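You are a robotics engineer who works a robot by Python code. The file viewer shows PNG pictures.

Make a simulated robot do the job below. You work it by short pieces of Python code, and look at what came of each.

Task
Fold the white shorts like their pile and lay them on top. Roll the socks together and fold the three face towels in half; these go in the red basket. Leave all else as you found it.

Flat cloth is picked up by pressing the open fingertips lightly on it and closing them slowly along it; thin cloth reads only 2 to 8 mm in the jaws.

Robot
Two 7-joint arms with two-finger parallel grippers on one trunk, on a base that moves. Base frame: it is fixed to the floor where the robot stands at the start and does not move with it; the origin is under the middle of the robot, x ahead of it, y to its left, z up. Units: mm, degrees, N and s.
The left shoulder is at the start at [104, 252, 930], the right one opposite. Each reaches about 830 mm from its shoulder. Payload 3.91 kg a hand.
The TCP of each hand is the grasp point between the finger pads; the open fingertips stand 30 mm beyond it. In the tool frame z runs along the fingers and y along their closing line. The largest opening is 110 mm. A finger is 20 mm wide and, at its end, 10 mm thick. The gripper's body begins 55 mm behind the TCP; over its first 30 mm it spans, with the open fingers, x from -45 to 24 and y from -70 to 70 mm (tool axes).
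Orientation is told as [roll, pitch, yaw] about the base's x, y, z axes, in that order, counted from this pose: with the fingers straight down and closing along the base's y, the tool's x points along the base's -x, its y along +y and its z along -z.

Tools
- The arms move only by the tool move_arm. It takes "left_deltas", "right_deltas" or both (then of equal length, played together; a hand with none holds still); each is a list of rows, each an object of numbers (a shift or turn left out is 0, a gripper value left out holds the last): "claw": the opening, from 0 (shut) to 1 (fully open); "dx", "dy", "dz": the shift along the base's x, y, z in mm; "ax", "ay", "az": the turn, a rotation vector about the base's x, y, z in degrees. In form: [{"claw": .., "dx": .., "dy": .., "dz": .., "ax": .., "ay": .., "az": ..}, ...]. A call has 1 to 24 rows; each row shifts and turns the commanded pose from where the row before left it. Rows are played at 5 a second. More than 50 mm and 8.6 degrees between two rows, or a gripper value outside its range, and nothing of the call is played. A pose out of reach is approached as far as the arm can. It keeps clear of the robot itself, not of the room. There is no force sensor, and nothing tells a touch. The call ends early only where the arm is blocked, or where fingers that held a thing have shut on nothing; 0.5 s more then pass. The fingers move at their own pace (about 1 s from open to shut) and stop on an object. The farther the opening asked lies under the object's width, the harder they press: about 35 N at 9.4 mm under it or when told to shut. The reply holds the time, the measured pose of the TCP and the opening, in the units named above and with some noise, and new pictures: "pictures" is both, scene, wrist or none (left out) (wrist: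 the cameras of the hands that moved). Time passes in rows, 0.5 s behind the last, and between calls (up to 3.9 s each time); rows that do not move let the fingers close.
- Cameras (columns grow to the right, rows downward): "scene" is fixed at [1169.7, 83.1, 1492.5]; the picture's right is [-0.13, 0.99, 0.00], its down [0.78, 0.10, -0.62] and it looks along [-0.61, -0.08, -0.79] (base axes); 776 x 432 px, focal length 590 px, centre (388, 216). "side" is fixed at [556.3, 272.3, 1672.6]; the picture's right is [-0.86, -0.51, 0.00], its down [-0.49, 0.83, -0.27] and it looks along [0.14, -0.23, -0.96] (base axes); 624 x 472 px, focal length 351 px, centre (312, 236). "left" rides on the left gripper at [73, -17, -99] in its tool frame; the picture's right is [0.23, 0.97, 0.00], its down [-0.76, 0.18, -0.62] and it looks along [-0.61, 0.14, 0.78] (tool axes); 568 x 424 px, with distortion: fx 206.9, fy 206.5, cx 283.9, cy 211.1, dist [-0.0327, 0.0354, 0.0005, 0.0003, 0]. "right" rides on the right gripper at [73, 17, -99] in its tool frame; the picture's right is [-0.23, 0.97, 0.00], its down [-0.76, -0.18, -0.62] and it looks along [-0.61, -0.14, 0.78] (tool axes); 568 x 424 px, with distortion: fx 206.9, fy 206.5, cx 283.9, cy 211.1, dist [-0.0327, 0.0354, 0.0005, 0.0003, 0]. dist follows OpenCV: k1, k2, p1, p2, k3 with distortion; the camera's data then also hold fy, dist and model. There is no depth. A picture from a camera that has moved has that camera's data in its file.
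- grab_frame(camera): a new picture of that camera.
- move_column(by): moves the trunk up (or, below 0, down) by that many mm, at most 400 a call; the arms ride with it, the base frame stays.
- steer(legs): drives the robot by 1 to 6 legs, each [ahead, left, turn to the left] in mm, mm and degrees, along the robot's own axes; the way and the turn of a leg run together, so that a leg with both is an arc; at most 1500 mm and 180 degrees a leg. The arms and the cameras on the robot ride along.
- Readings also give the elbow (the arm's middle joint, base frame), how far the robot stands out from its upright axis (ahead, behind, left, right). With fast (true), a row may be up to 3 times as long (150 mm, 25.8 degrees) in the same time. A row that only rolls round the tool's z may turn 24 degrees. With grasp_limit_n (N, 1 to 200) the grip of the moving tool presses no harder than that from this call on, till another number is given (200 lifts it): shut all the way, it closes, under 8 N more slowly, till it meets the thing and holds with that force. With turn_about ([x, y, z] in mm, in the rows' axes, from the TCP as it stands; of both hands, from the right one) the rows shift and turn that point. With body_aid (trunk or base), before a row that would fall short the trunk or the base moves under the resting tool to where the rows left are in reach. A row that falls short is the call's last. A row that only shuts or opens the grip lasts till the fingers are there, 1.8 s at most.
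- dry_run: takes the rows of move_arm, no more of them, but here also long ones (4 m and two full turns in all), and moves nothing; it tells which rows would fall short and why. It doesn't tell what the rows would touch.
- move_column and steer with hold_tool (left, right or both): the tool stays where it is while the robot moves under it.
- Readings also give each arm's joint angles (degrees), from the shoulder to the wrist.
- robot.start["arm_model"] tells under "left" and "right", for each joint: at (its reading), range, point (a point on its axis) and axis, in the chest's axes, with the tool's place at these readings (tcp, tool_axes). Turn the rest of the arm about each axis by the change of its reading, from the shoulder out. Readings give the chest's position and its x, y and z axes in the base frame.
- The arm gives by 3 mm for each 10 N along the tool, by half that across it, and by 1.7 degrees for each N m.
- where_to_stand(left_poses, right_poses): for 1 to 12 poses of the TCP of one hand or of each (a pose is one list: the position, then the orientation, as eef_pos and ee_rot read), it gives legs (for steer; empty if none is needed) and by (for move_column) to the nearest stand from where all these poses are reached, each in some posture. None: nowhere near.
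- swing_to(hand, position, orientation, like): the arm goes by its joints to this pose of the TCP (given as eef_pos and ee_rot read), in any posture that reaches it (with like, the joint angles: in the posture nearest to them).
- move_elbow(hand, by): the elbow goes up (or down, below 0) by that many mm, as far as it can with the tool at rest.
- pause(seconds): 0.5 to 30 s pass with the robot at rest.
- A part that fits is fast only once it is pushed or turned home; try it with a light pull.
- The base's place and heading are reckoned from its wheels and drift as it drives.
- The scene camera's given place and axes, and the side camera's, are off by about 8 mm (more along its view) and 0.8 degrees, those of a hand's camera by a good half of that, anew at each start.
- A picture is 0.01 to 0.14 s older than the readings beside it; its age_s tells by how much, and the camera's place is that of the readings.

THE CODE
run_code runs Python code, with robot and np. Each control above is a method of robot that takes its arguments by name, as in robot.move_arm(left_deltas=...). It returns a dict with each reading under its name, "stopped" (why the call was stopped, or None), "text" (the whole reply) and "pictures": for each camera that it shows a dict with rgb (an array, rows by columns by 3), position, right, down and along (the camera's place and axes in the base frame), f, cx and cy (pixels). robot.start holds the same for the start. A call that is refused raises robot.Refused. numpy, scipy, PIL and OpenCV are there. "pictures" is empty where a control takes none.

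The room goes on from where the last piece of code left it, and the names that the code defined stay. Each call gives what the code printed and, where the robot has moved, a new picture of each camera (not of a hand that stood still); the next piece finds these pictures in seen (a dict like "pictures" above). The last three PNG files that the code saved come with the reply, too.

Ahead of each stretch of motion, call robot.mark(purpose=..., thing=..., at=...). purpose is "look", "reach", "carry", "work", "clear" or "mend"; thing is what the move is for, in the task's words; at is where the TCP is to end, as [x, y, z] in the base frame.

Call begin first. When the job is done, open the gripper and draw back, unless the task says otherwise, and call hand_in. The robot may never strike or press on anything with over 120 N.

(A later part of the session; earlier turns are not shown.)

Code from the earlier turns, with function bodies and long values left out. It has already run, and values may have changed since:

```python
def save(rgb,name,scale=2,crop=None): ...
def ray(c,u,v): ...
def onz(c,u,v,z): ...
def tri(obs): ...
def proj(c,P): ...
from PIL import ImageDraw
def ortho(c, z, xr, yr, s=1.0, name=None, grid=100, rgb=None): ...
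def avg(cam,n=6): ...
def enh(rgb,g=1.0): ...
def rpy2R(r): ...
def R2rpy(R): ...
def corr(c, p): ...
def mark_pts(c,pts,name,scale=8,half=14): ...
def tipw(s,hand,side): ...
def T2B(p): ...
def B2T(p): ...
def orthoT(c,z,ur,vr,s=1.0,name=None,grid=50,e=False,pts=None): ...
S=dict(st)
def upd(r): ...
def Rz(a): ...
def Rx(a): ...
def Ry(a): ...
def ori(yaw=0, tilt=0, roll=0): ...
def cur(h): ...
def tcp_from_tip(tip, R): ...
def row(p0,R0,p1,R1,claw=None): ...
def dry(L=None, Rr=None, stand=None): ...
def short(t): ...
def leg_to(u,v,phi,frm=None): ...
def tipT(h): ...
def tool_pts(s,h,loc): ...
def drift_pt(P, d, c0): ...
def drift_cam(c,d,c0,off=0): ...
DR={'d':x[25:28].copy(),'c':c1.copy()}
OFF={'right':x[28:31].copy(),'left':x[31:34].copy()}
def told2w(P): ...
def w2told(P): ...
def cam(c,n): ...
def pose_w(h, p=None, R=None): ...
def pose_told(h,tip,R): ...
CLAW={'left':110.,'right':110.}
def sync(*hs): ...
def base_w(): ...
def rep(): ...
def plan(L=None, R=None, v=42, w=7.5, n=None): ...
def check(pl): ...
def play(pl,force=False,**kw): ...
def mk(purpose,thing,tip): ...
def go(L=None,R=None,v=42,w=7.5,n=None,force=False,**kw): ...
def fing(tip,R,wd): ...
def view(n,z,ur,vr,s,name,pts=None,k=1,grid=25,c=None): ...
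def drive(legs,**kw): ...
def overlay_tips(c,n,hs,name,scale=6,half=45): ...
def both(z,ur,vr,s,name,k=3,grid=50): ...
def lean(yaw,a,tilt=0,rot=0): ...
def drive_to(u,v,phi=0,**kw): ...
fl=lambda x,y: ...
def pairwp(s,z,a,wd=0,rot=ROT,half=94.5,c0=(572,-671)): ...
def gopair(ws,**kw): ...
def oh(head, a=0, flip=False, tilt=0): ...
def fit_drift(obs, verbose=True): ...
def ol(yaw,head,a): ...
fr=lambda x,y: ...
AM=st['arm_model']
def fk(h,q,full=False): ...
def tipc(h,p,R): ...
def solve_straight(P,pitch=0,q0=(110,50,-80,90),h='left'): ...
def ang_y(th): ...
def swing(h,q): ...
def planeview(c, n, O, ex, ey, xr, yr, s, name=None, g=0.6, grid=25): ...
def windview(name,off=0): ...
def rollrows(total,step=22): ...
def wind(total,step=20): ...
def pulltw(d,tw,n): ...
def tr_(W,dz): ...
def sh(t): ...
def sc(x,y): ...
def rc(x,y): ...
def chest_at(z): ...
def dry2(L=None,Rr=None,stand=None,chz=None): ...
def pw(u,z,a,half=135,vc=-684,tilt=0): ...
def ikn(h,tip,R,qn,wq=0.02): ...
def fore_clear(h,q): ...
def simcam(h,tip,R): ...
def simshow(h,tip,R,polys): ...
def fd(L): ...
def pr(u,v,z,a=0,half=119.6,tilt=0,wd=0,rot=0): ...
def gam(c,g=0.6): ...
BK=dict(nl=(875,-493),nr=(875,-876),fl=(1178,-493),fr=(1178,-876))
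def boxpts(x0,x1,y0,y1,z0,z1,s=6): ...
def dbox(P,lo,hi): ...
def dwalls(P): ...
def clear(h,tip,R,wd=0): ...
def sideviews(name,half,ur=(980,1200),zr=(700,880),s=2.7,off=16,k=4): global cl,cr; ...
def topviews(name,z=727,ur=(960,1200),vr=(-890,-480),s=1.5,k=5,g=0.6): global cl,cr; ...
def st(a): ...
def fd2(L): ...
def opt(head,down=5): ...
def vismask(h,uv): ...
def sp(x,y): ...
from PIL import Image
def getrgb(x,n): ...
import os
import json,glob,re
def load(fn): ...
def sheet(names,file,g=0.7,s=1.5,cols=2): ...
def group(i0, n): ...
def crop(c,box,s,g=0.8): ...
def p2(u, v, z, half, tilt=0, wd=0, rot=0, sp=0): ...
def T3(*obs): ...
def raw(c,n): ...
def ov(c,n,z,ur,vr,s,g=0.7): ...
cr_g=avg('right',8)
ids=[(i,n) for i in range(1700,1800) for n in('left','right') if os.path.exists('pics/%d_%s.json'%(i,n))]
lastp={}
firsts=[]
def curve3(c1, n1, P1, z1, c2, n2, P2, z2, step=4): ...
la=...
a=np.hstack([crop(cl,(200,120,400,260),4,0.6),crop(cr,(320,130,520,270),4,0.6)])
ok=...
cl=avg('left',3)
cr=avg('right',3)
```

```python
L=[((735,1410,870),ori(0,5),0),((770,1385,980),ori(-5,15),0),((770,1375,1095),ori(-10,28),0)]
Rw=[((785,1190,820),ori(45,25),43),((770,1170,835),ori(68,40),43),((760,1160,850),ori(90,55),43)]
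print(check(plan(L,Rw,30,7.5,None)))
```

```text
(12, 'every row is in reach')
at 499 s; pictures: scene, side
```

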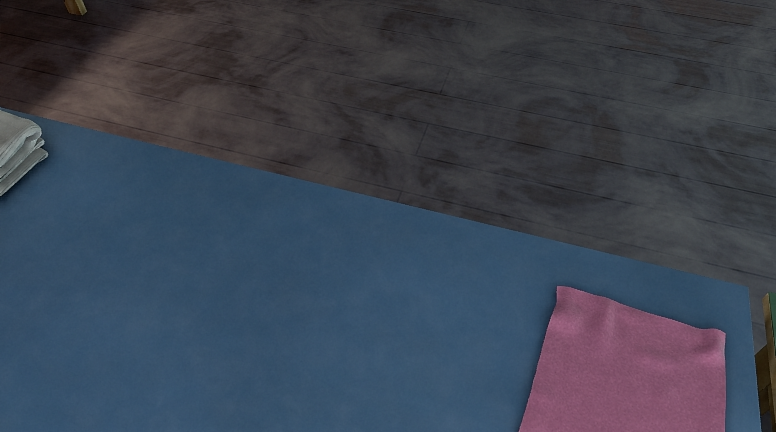

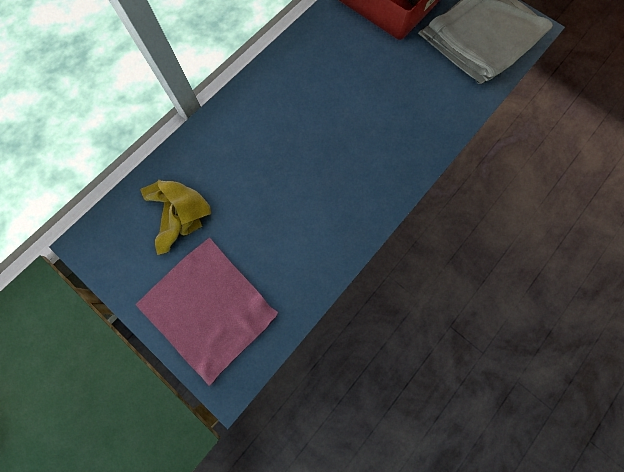

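```python
mk('work','green face towel',(770,1375,1095))
ok=go(L,Rw,v=30)
rep()
cl=avg('left',3);cr=avg('right',3)
Image.fromarray(np.hstack([crop(cl,(100,0,400,280),2.8,0.6),crop(cr,(150,0,450,280),2.8,0.6)])).save('a.png')
```

```text
t 501.6 stopped None base [ 267.8 1299.8    0.1] chest z 1036.2
left tip [ 770.6 1374.5 1095.1] meas-cmd [ 0.6 -0.5  0.1] rpy [  0.  -27.9 -10.2] w 3.8 q [153, 26, -76, 104, 95, -100, 69] elb [ 463. 1711. 1180.]
right tip [ 760.6 1159.   850.8] meas-cmd [ 0.6 -1.   0.8] rpy [ -0.1 -55.1  90.2] w 43.6 q [105, 62, -72, 110, 124, -56, -56] elb [455. 801. 972.]
at 506 s; pictures: scene, right, left, side, a.png
```

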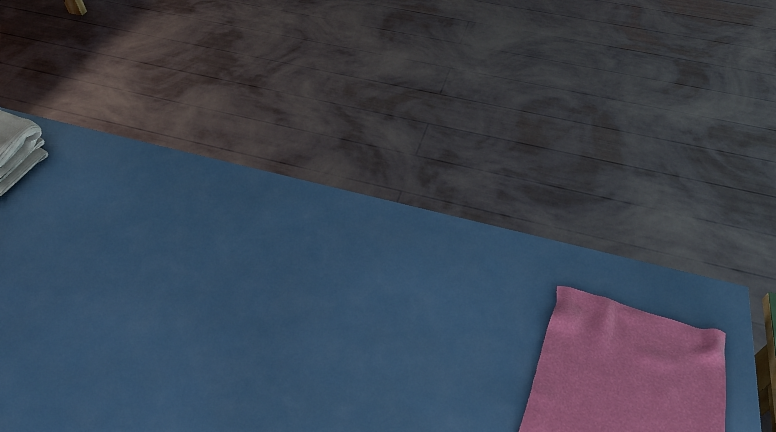

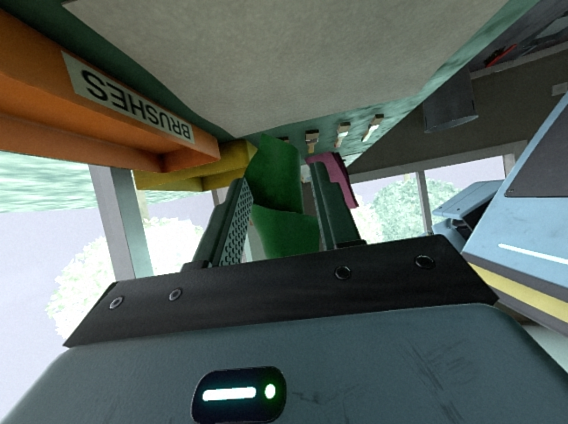

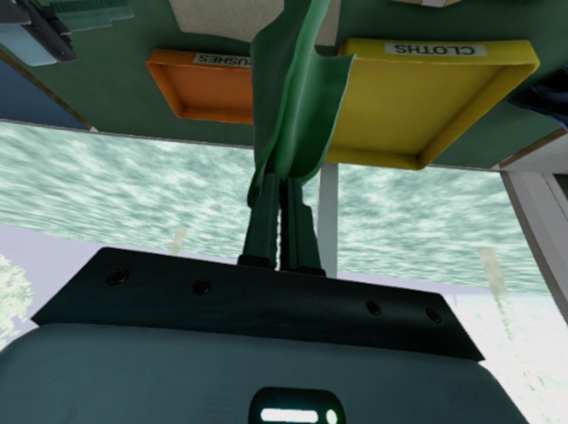

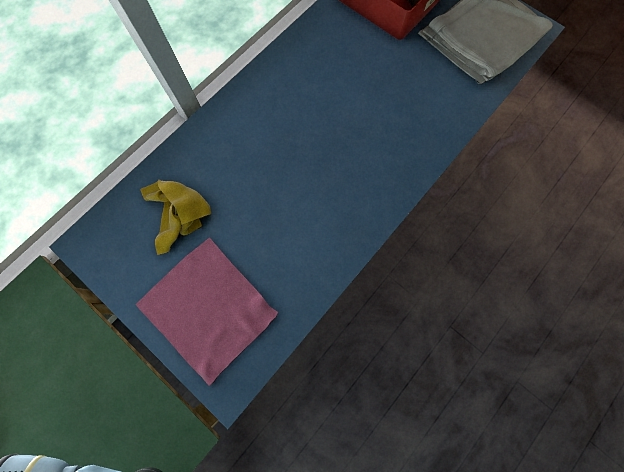

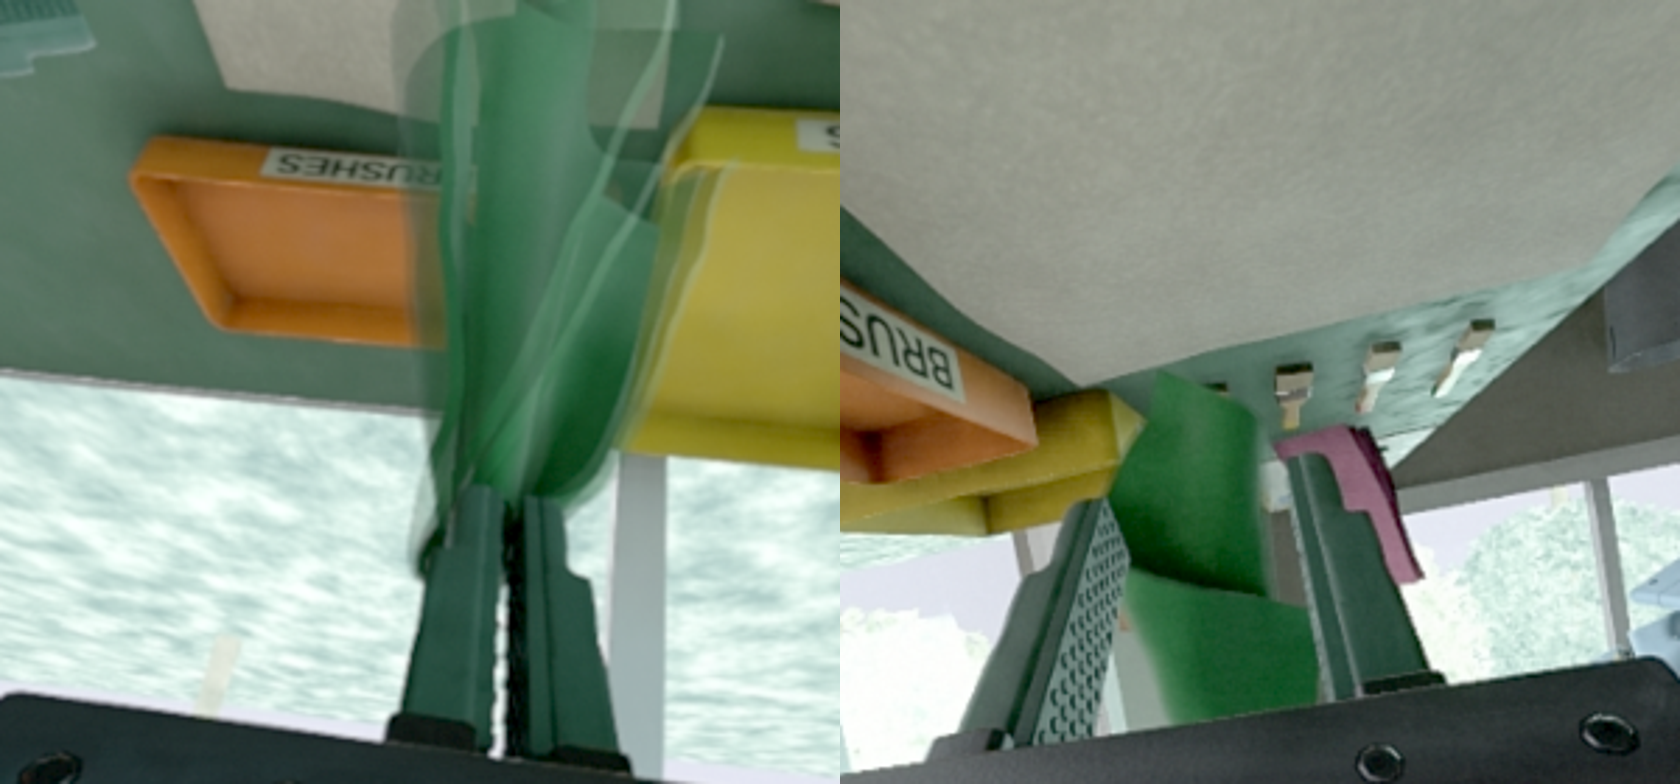

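```python
fr=[];fl=[]
for i in range(4):
    a=robot.grab_frame(camera='right');b=robot.grab_frame(camera='left');fr.append(a['pictures']['right']);fl.append(b['pictures']['left'])
print(a['text'][:200])
Image.fromarray(np.vstack([np.hstack([crop(c,(220,110,360,270),3,0.5) for c in fr]),np.hstack([crop(c,(230,0,370,220),3,0.6) for c in fl])])).save('a.png')
```

```text
taken
at 511 s; pictures: a.png
```

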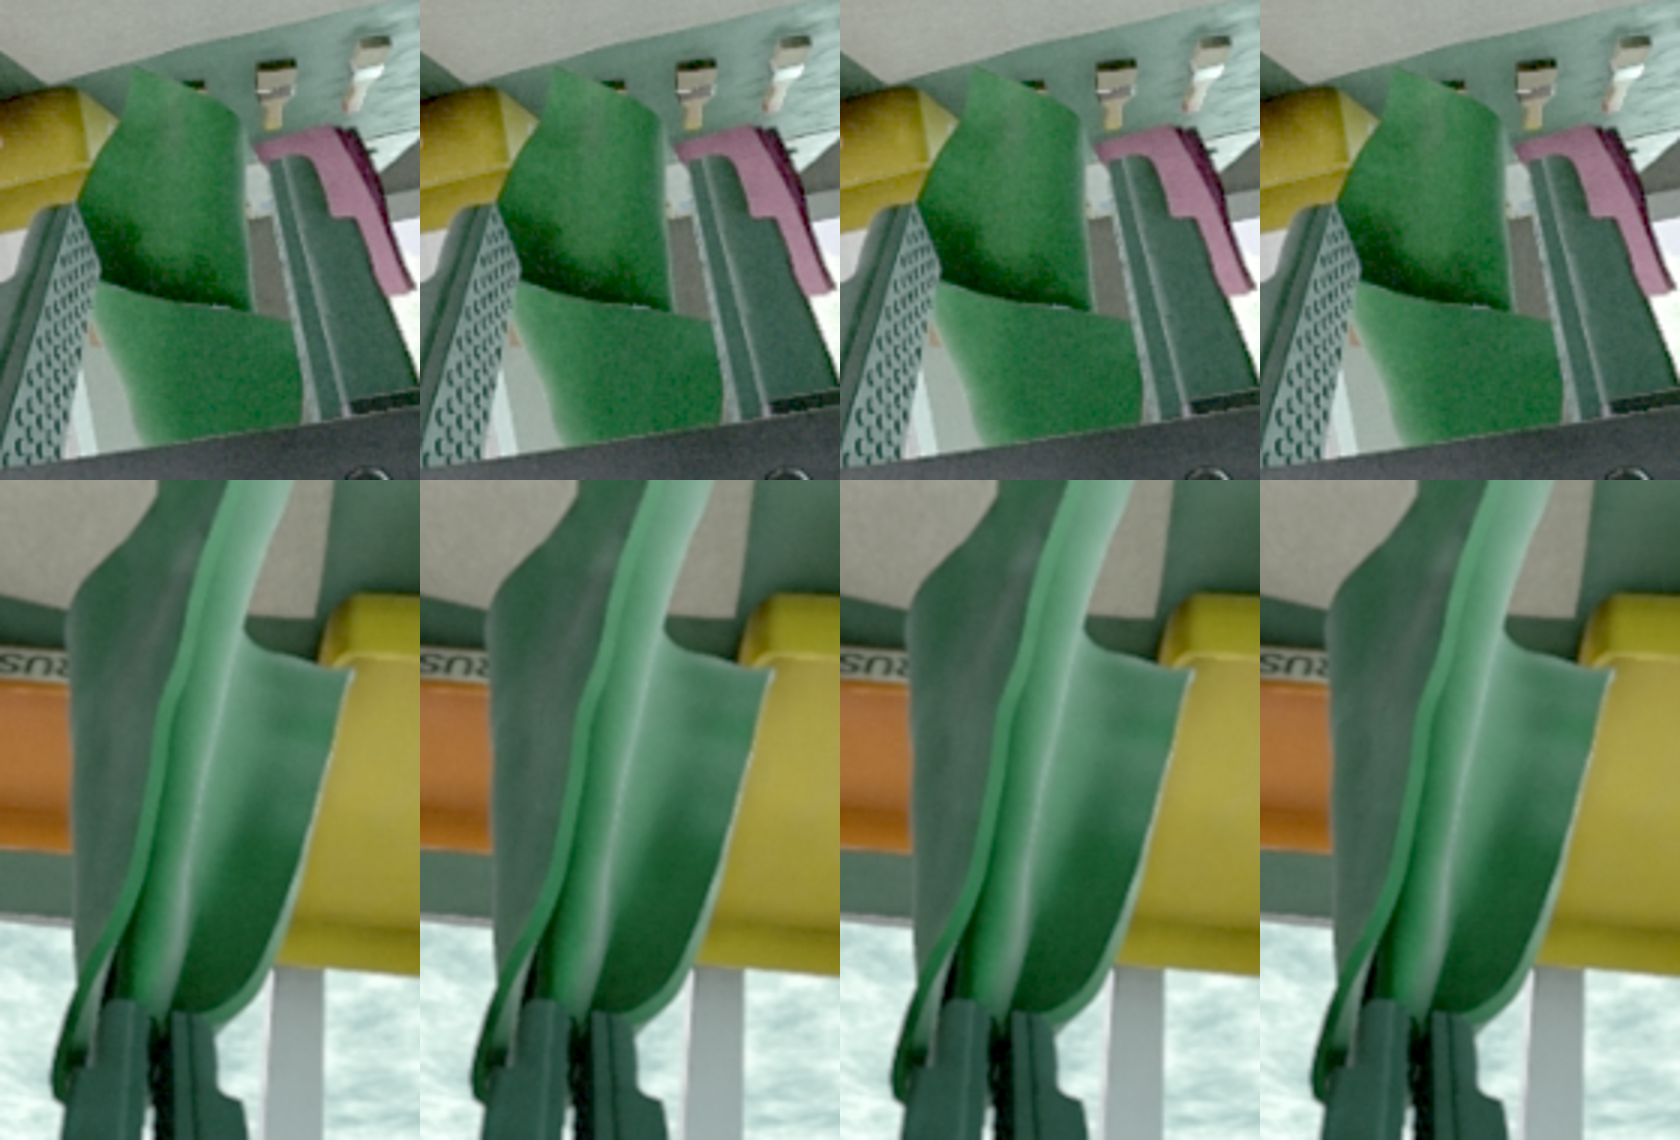

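```python
cr=avg('right',6);cl=avg('left',6)
G=pose_w('left')[0];print(G)
def along_ray(c,n,x,y,ds):
    o,d=ray(cam(c,n),x,y);return [np.round(np.r_[B2T(o+d*t),np.linalg.norm(B2T(o+d*t)-G)],0) for t in ds]
print('right (318,217)',along_ray(cr,'right',318,217,range(280,400,20)))
print('right (320,245)',along_ray(cr,'right',320,245,range(280,400,20)))
print('right low',along_ray(cr,'right',265,133,range(300,420,20)))
print('right (253,204)',along_ray(cr,'right',253,204,range(280,400,20)))
print('left G2',along_ray(cl,'left',348,63,range(280,400,20)))
print('left top',along_ray(cl,'left',307,1,range(200,360,20)))
print('left bulge',along_ray(cl,'left',253,40,range(280,400,20)))
Image.fromarray(np.hstack([crop(cr,(220,110,360,270),6,0.45),crop(cl,(220,0,370,240),4,0.5)])).save('a.png')
```

```text
[ 770.5603563  1374.48339403 1095.1079615 ]
right (318,217) [array([ 736., 1293.,  903.,  212.]), array([ 736., 1313.,  905.,  203.]), array([ 735., 1333.,  907.,  196.]), array([ 735., 1353.,  909.,  191.]), array([ 735., 1373.,  911.,  187.]), array([ 735., 1392.,  913.,  186.])]
right (320,245) [array([ 740., 1287.,  939.,  182.]), array([ 740., 1306.,  944.,  169.]), array([ 740., 1325.,  948.,  158.]), array([ 740., 1345.,  953.,  148.]), array([ 740., 1364.,  958.,  141.]), array([ 740., 1384.,  963.,  136.])]
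right low [array([ 786., 1296.,  778.,  327.]), array([ 789., 1314.,  771.,  330.]), array([ 792., 1333.,  765.,  333.]), array([ 795., 1352.,  759.,  338.]), array([ 798., 1371.,  753.,  344.]), array([ 801., 1389.,  746.,  351.])]
right (253,204) [array([ 818., 1284.,  870.,  248.]), array([ 823., 1303.,  869.,  243.]), array([ 829., 1322.,  869.,  239.]), array([ 834., 1341.,  869.,  237.]), array([ 840., 1360.,  869.,  237.]), array([ 846., 1380.,  869.,  239.])]
left G2 [array([ 781., 1428.,  931.,  173.]), array([ 791., 1432.,  914.,  191.]), array([ 801., 1435.,  897.,  209.]), array([ 811., 1438.,  880.,  228.]), array([ 820., 1442.,  863.,  247.]), array([ 830., 1445.,  845.,  266.])]
left top [array([ 716., 1379.,  985.,  123.]), array([ 723., 1379.,  966.,  138.]), array([ 730., 1379.,  947.,  153.]), array([ 737., 1378.,  929.,  170.]), array([ 745., 1378.,  910.,  187.]), array([ 752., 1378.,  891.,  205.]), array([ 759., 1377.,  872.,  223.]), array([ 766., 1377.,  854.,  241.])]
left bulge [array([ 770., 1326.,  927.,  174.]), array([ 779., 1322.,  910.,  193.]), array([ 788., 1318.,  893.,  211.]), array([ 797., 1314.,  875.,  230.]), array([ 806., 1310.,  858.,  249.]), array([ 815., 1306.,  840.,  268.])]
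at 511 s; pictures: a.png
```

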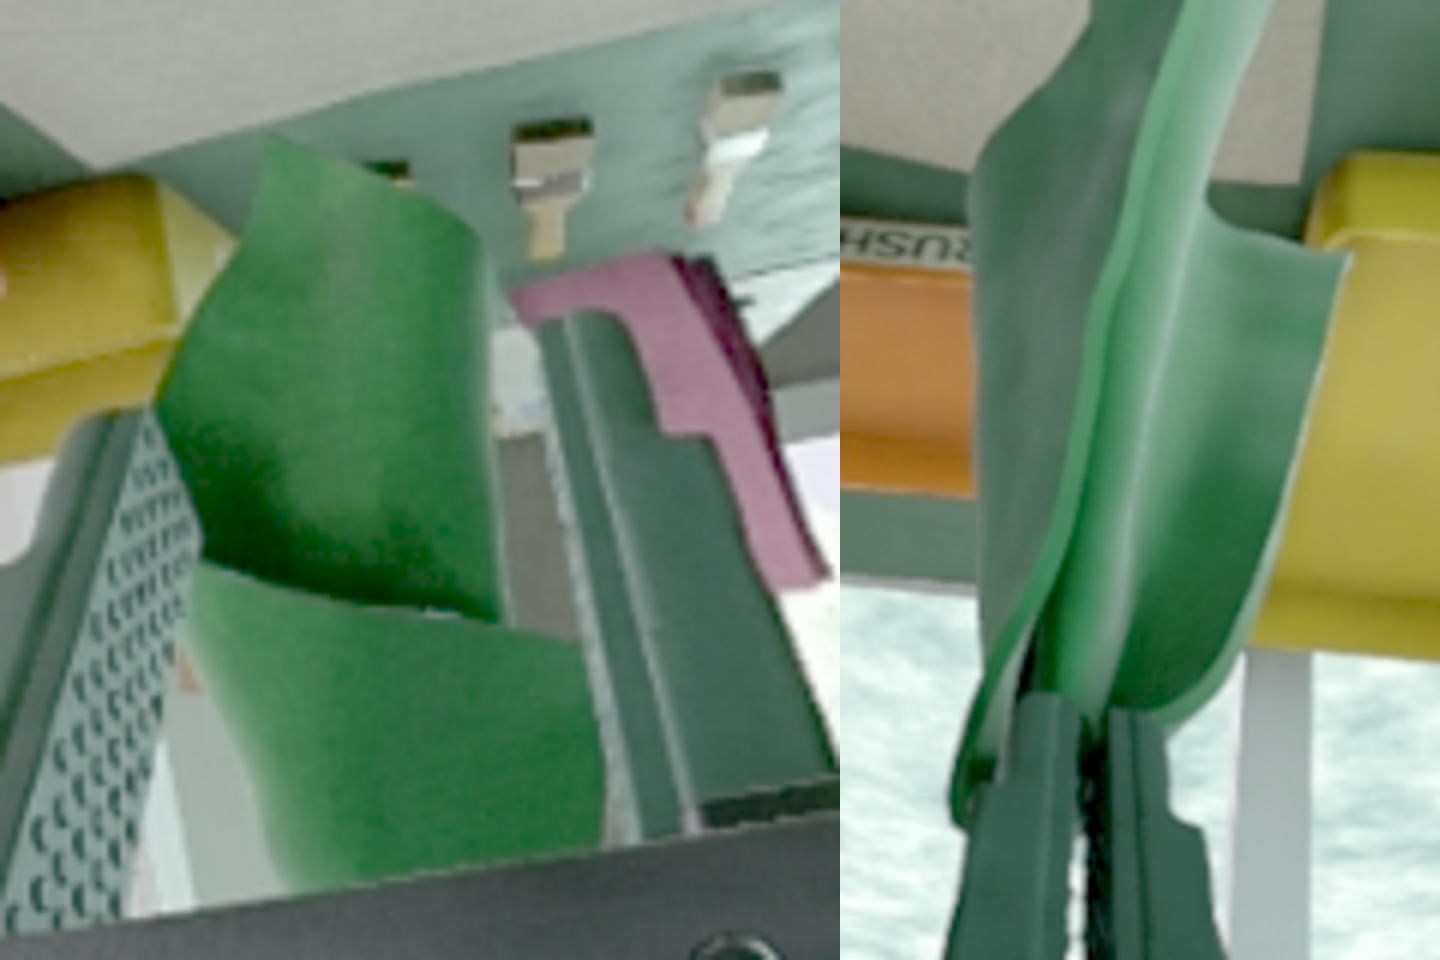

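```python
mk('carry','green face towel',(710,-105,1095))
drive([[-60,-330,0],[0,-1150,0]])
rep()
cl=avg('left',2);cr=avg('right',2);cs=avg('side',2);cc=avg('scene',2)
```

```text
t 524.2 stopped None base [ 210.6 -189.7    0.6] chest z 1036.4
left tip [ 712.  -113.2 1094.9] meas-cmd [0. 0. 0.] rpy [  0.1 -27.9  -9.6] w 3.8 q [153, 26, -76, 104, 95, -100, 69] elb [ 538.  222. 1180.]
right tip [ 704.5 -328.3  850.2] meas-cmd [0. 0. 0.] rpy [  0.  -55.1  90.8] w 43.6 q [105, 62, -72, 110, 124, -56, -55] elb [ 541. -687.  972.]
at 525 s; pictures: scene, right, left, side
```

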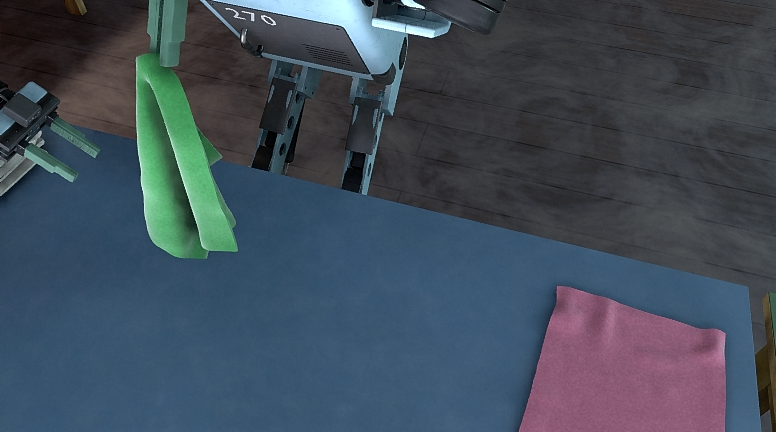

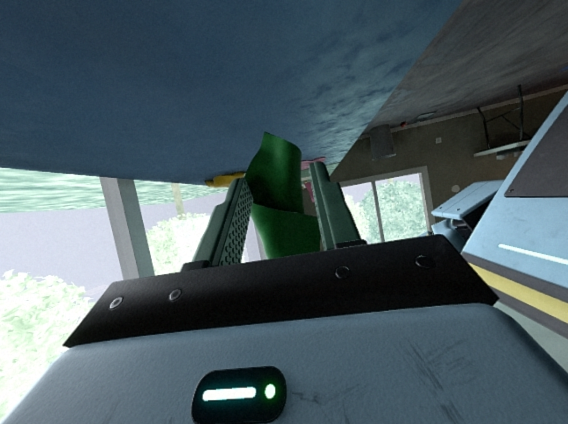

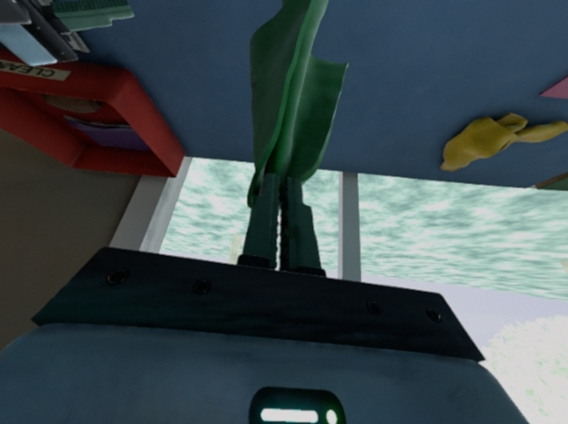

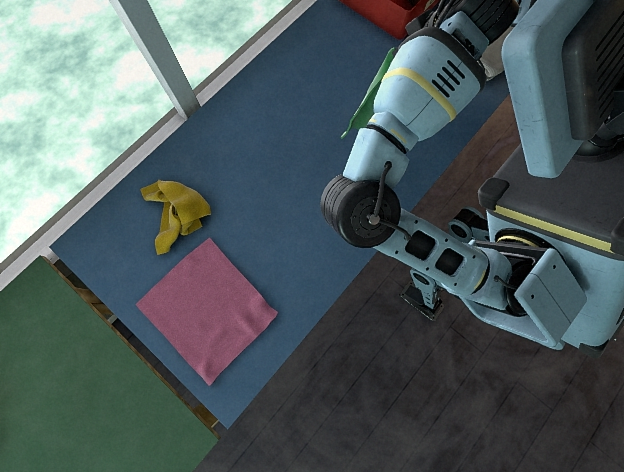

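```python
print(BK)
cl=avg('left',5);cr=avg('right',5);cs=avg('side',5);cc=avg('scene',5)
Image.fromarray(np.hstack([crop(cl,(0,30,220,200),4,0.55),crop(cl,(348,30,568,200),4,0.55)])).save('a.png')
I=Image.fromarray(gam(cc,0.7)['rgb'][0:280,0:280]).resize((1120,1120),Image.BICUBIC);d=ImageDraw.Draw(I)
def tips(h):
    p,R=cur(h);p=told2w(p+OFF[h]);R=Rz(DR['d'][2])@R;w=S[h+'_gripper_width'] if h+'_gripper_width' in S else CLAW[h]
    return [p+R@np.array([x,y*(w/2),30]) for x in(-10,10) for y in(-1,1)]
for h in('left','right'):
    for P in tips(h):
        x,y=(proj(cam(cc,'scene'),P)+0.5)*4;d.ellipse([x-3,y-3,x+3,y+3],outline='red')
I.save('b.png');print(S.keys())
Image.fromarray(crop(cs,(320,30,420,150),7,0.55)).save('c.png')
```

```text
{'nl': (875, -493), 'nr': (875, -876), 'fl': (1178, -493), 'fr': (1178, -876)}
dict_keys(['stopped', 'text', 'time', 'left_eef_pos', 'left_ee_rot', 'left_width', 'left_joint angles', 'left_elbow', 'right_eef_pos', 'right_ee_rot', 'right_width', 'right_joint angles', 'right_elbow', 'trunk travel left (down, up)', 'robot x, y, heading', 'stands out', 'chest position', 'chest axes', 'pictures', 'arm_model', "left joints allow a turn about the tool's z of", "right joints allow a turn about the tool's z of", 'stopped in row 5 (right hand)', 'stopped in leg 1'])
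at 525 s; pictures: a.png, b.png, c.png
```

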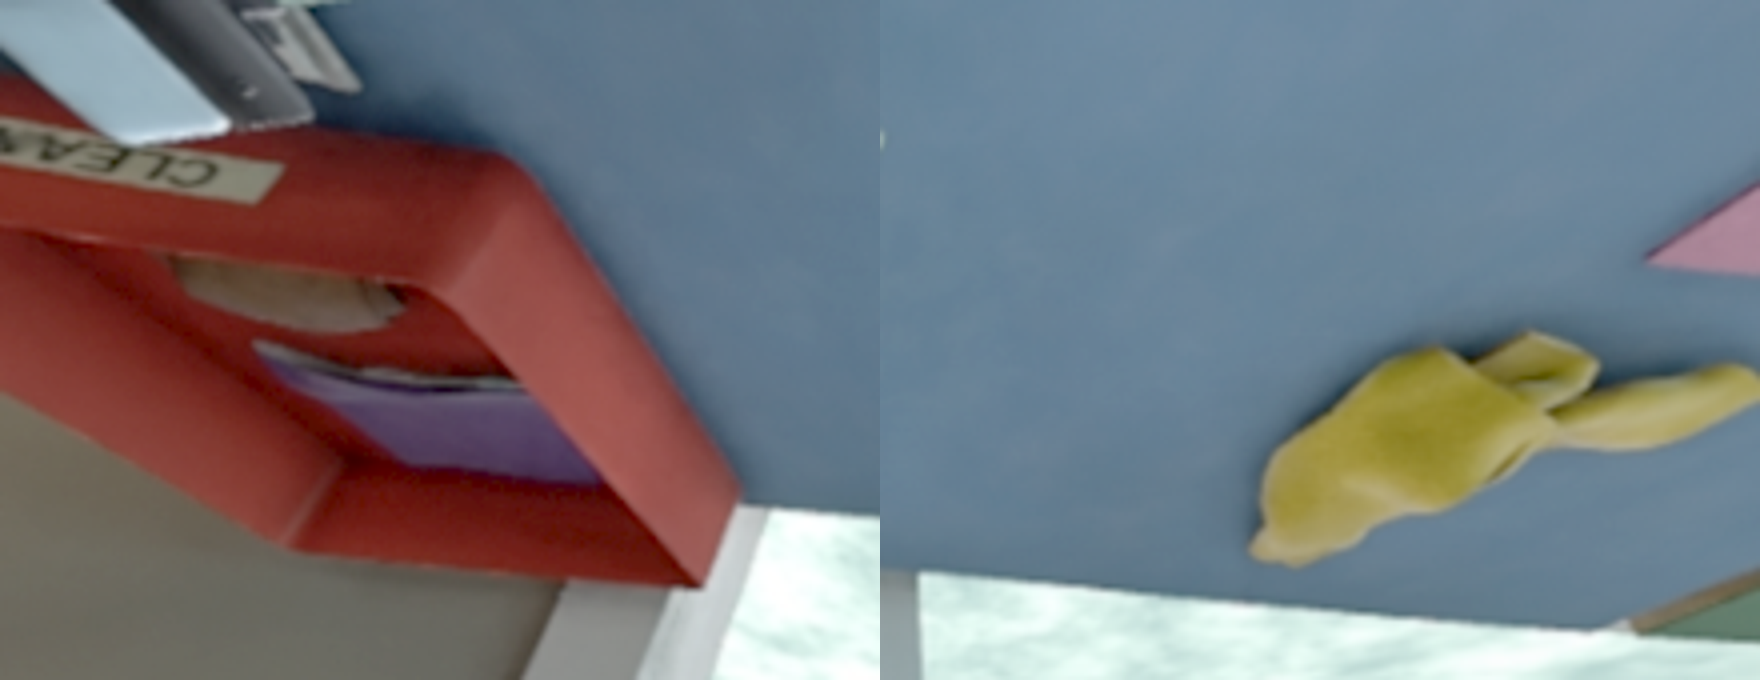

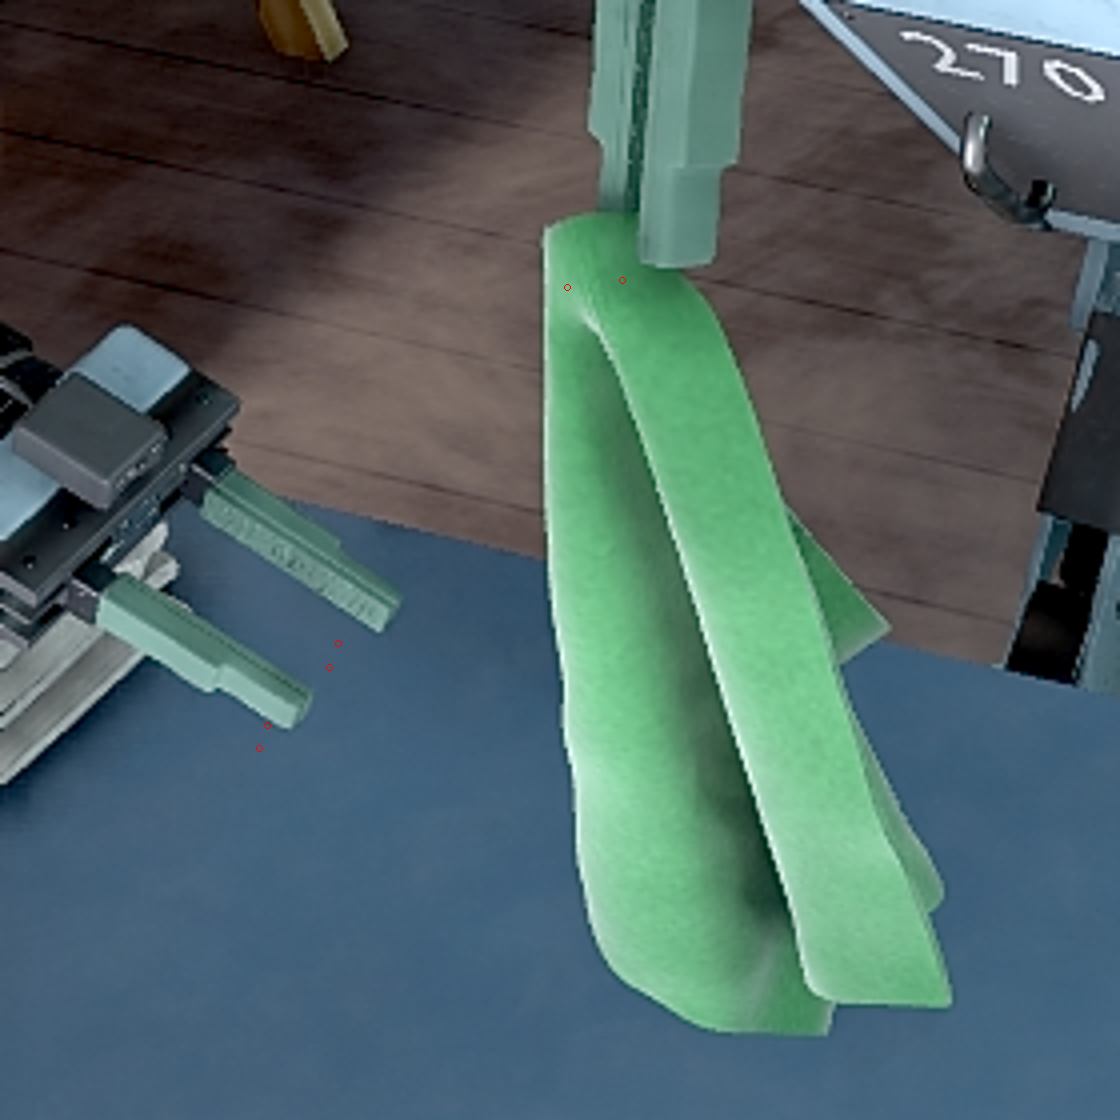

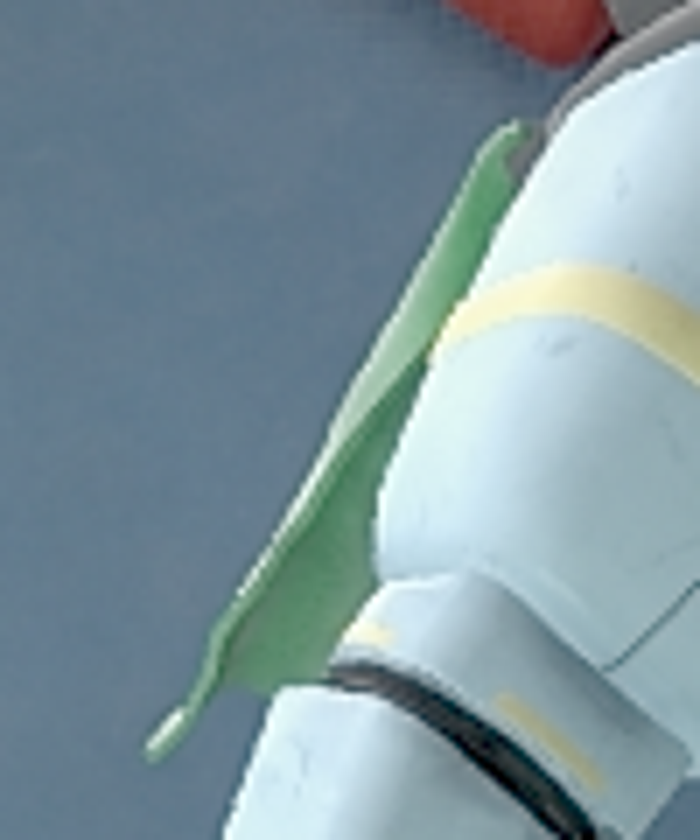

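```python
A=np.array
fit_drift([(cl,'left',(539.3,95.0),A([871,374,725.])),(cl,'left',(511.3,112.6),A([912,364,725.])),(cl,'left',(174.7,176),A([1177,-494,823.])),(cl,'left',(72.3,166.5),A([1177,-872,823.]))])
I=Image.fromarray(gam(cc,0.7)['rgb'][0:280,0:280]).resize((840,840),Image.BICUBIC);d=ImageDraw.Draw(I)
def tips(h):
    p,R=cur(h);p=told2w(p+OFF[h]);R=Rz(DR['d'][2])@R;w=S[h+'_width']
    return [p+R@np.array([x,y*(w/2),30]) for x in(-10,10) for y in(-1,1)]
for h in('left','right'):
    for P in tips(h):
        x,y=(proj(cam(cc,'scene'),P)+0.5)*3;d.ellipse([x-3,y-3,x+3,y+3],outline='red')
I.save('b.png');rep()
G=pose_w('left')[0]
for nm,obs in dict(G2=[(cl,'left',348,63),(cc,'scene',237.3,250.8),(cs,'side',341,138.5)],low=[(cr,'right',265,132),(cc,'scene',206.5,258)],G4=[(cr,'right',320,217),(cc,'scene',222,156.3)],bulge=[(cr,'right',252,202),(cc,'scene',150,238)]).items():
    p,r=T3(*obs);print(nm,p,r,np.round(p-G),np.linalg.norm(p-G).round())
print(S["left joints allow a turn about the tool's z of"],AM['left']['range'])
```

```text
drift [-26.92  12.69  -6.45] was [-15.   -0.5   0. ] -5.23 res [  1.8  -1.1  -0.8   1.4  -5.8 -11.7   2.4   6.5]
t 524.2 stopped None base [ 196.5 -178.8   -0.6] chest z 1036.4
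left tip [ 699.4 -113.1 1094.9] meas-cmd [0. 0. 0.] rpy [  0.1 -27.9 -10.8] w 3.8 q [153, 26, -76, 104, 95, -100, 69] elb [ 538.  222. 1180.]
right tip [ 687.3 -328.   850.2] meas-cmd [0. 0. 0.] rpy [ -0.  -55.1  89.6] w 43.6 q [105, 62, -72, 110, 124, -56, -55] elb [ 541. -687.  972.]
G2 [754.2 -40.6 848.8] [4.  1.8 2.4] [  55.   72. -246.] 262.0
low [ 724.4 -126.5  754.3] [0.6 0.6] [  25.  -13. -341.] 342.0
G4 [657.7 -96.6 915.8] [3.5 3.5] [ -42.   16. -179.] 185.0
bulge [ 769.4 -153.2  862.9] [7.7 7.7] [  70.  -40. -232.] 246.0
[240.0, -100.0] [[-66.0, 170.0], [-23.0, 147.0], [-147.0, 147.0], [2.0, 144.0], [-164.0, 164.0], [-115.0, 115.0], [-172.0, 172.0]]
at 525 s; pictures: b.png
```

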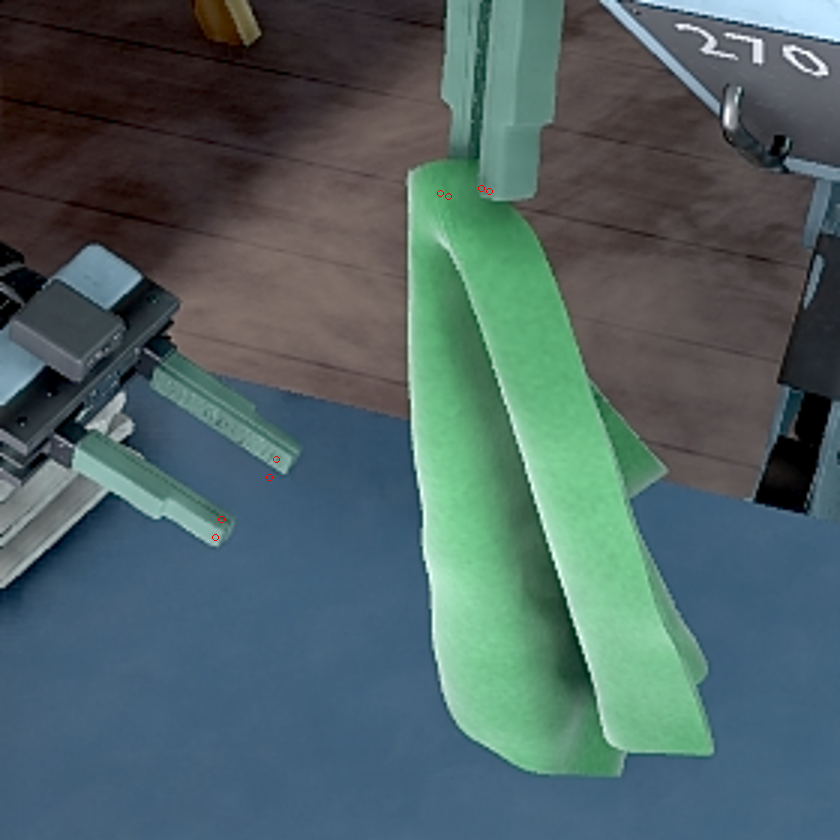

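```python
for (u,v,z,yaw,t) in [(810,-70,1075,55,22),(810,-70,1075,55,15),(790,-70,1075,60,20),(790,-70,1075,70,12),(790,-40,1075,70,20)]:
    D=yaw+10.8;c=np.array([u,v,z])+Rz(D)@[-42,16,-179];ay=D-35;f=Rz(ay)@[1,0,0]
    L=[((u,v,z),ori(yaw,t),0)];Rw=[(c-70*f,ori(ay,60),50)]
    print((u,v,z,yaw,t),np.round(c),ay,sh(check(plan(L,Rw,30,7.5,None))[1]), sh(dry(L=[L[0],L[0]],Rr=[Rw[0],(c+25*f,ori(ay,60))])))
```

```text
(810, -70, 1075, 55, 22) [ 778. -102.  896.] 30.799999999999997 OK OK
(810, -70, 1075, 55, 15) [ 778. -102.  896.] 30.799999999999997 OK OK
(790, -70, 1075, 60, 20) [ 761. -104.  896.] 35.8 OK OK
(790, -70, 1075, 70, 12) [ 767. -109.  896.] 45.8 OK OK
(790, -40, 1075, 70, 20) [767. -79. 896.] 45.8 OK OK
at 525 s; pictures: scene, side
```

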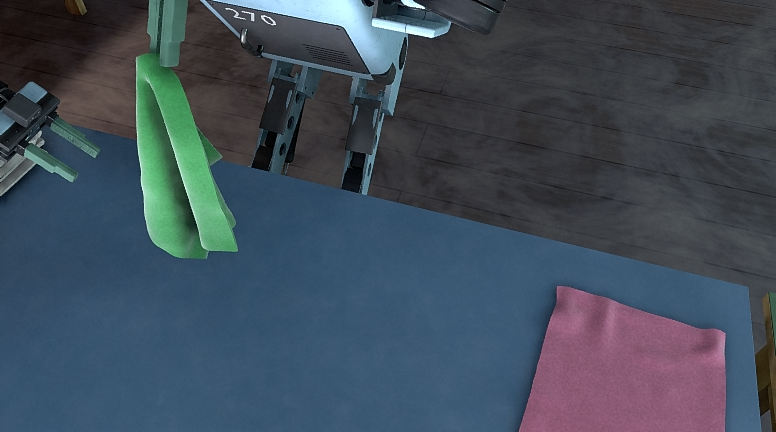

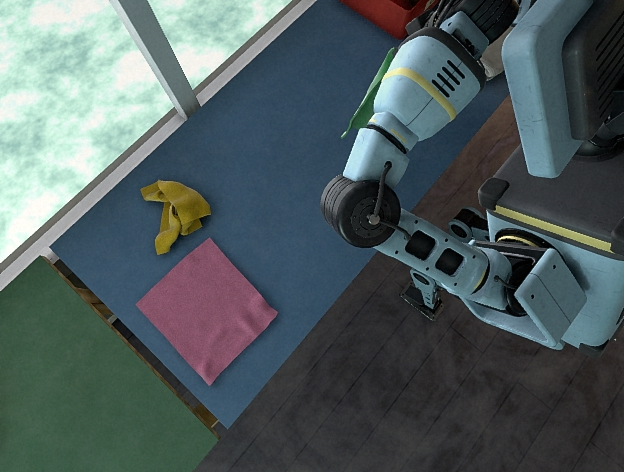

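```python
g=np.array([800,-70,1080.]);D=65+10.8;c=g+Rz(D)@[-42,16,-179];ay=D-35;f=Rz(ay)@[1,0,0]
mk('reach','green face towel',c+25*f)
ok=go(L=[(g,ori(65,22),0)],R=[(c-70*f+[0,0,5],ori(ay,60),56)],v=30,w=5.5)
rep()
for i in range(3): robot.grab_frame(camera='right')
cl=avg('left',2);cr=avg('right',2);cs=avg('side',2);cc=avg('scene',2)
Image.fromarray(np.hstack([crop(cl,(170,0,390,260),3.5,0.55),crop(cr,(180,30,400,290),3.5,0.55)])).save('a.png')
Image.fromarray(np.hstack([crop(cc,(120,60,340,340),3.2,0.7),crop(cs,(280,60,420,200),6.4,0.6)])).save('b.png')
```

```text
t 528.7 stopped None base [ 196.5 -178.7   -0.6] chest z 1036.5
left tip [ 800.3  -69.6 1080.1] meas-cmd [0.3 0.4 0.1] rpy [ -0.1 -22.1  65.3] w 3.6 q [154, 7, -94, 58, 95, -115, 112] elb [ 570.  113. 1191.]
right tip [ 721.5 -152.4  907. ] meas-cmd [0.3 0.1 1. ] rpy [  0.1 -60.1  40.7] w 55.6 q [112, 31, -77, 128, 36, -66, 60] elb [ 644. -544.  968.]
at 533 s; pictures: scene, right, left, side, a.png, b.png
```

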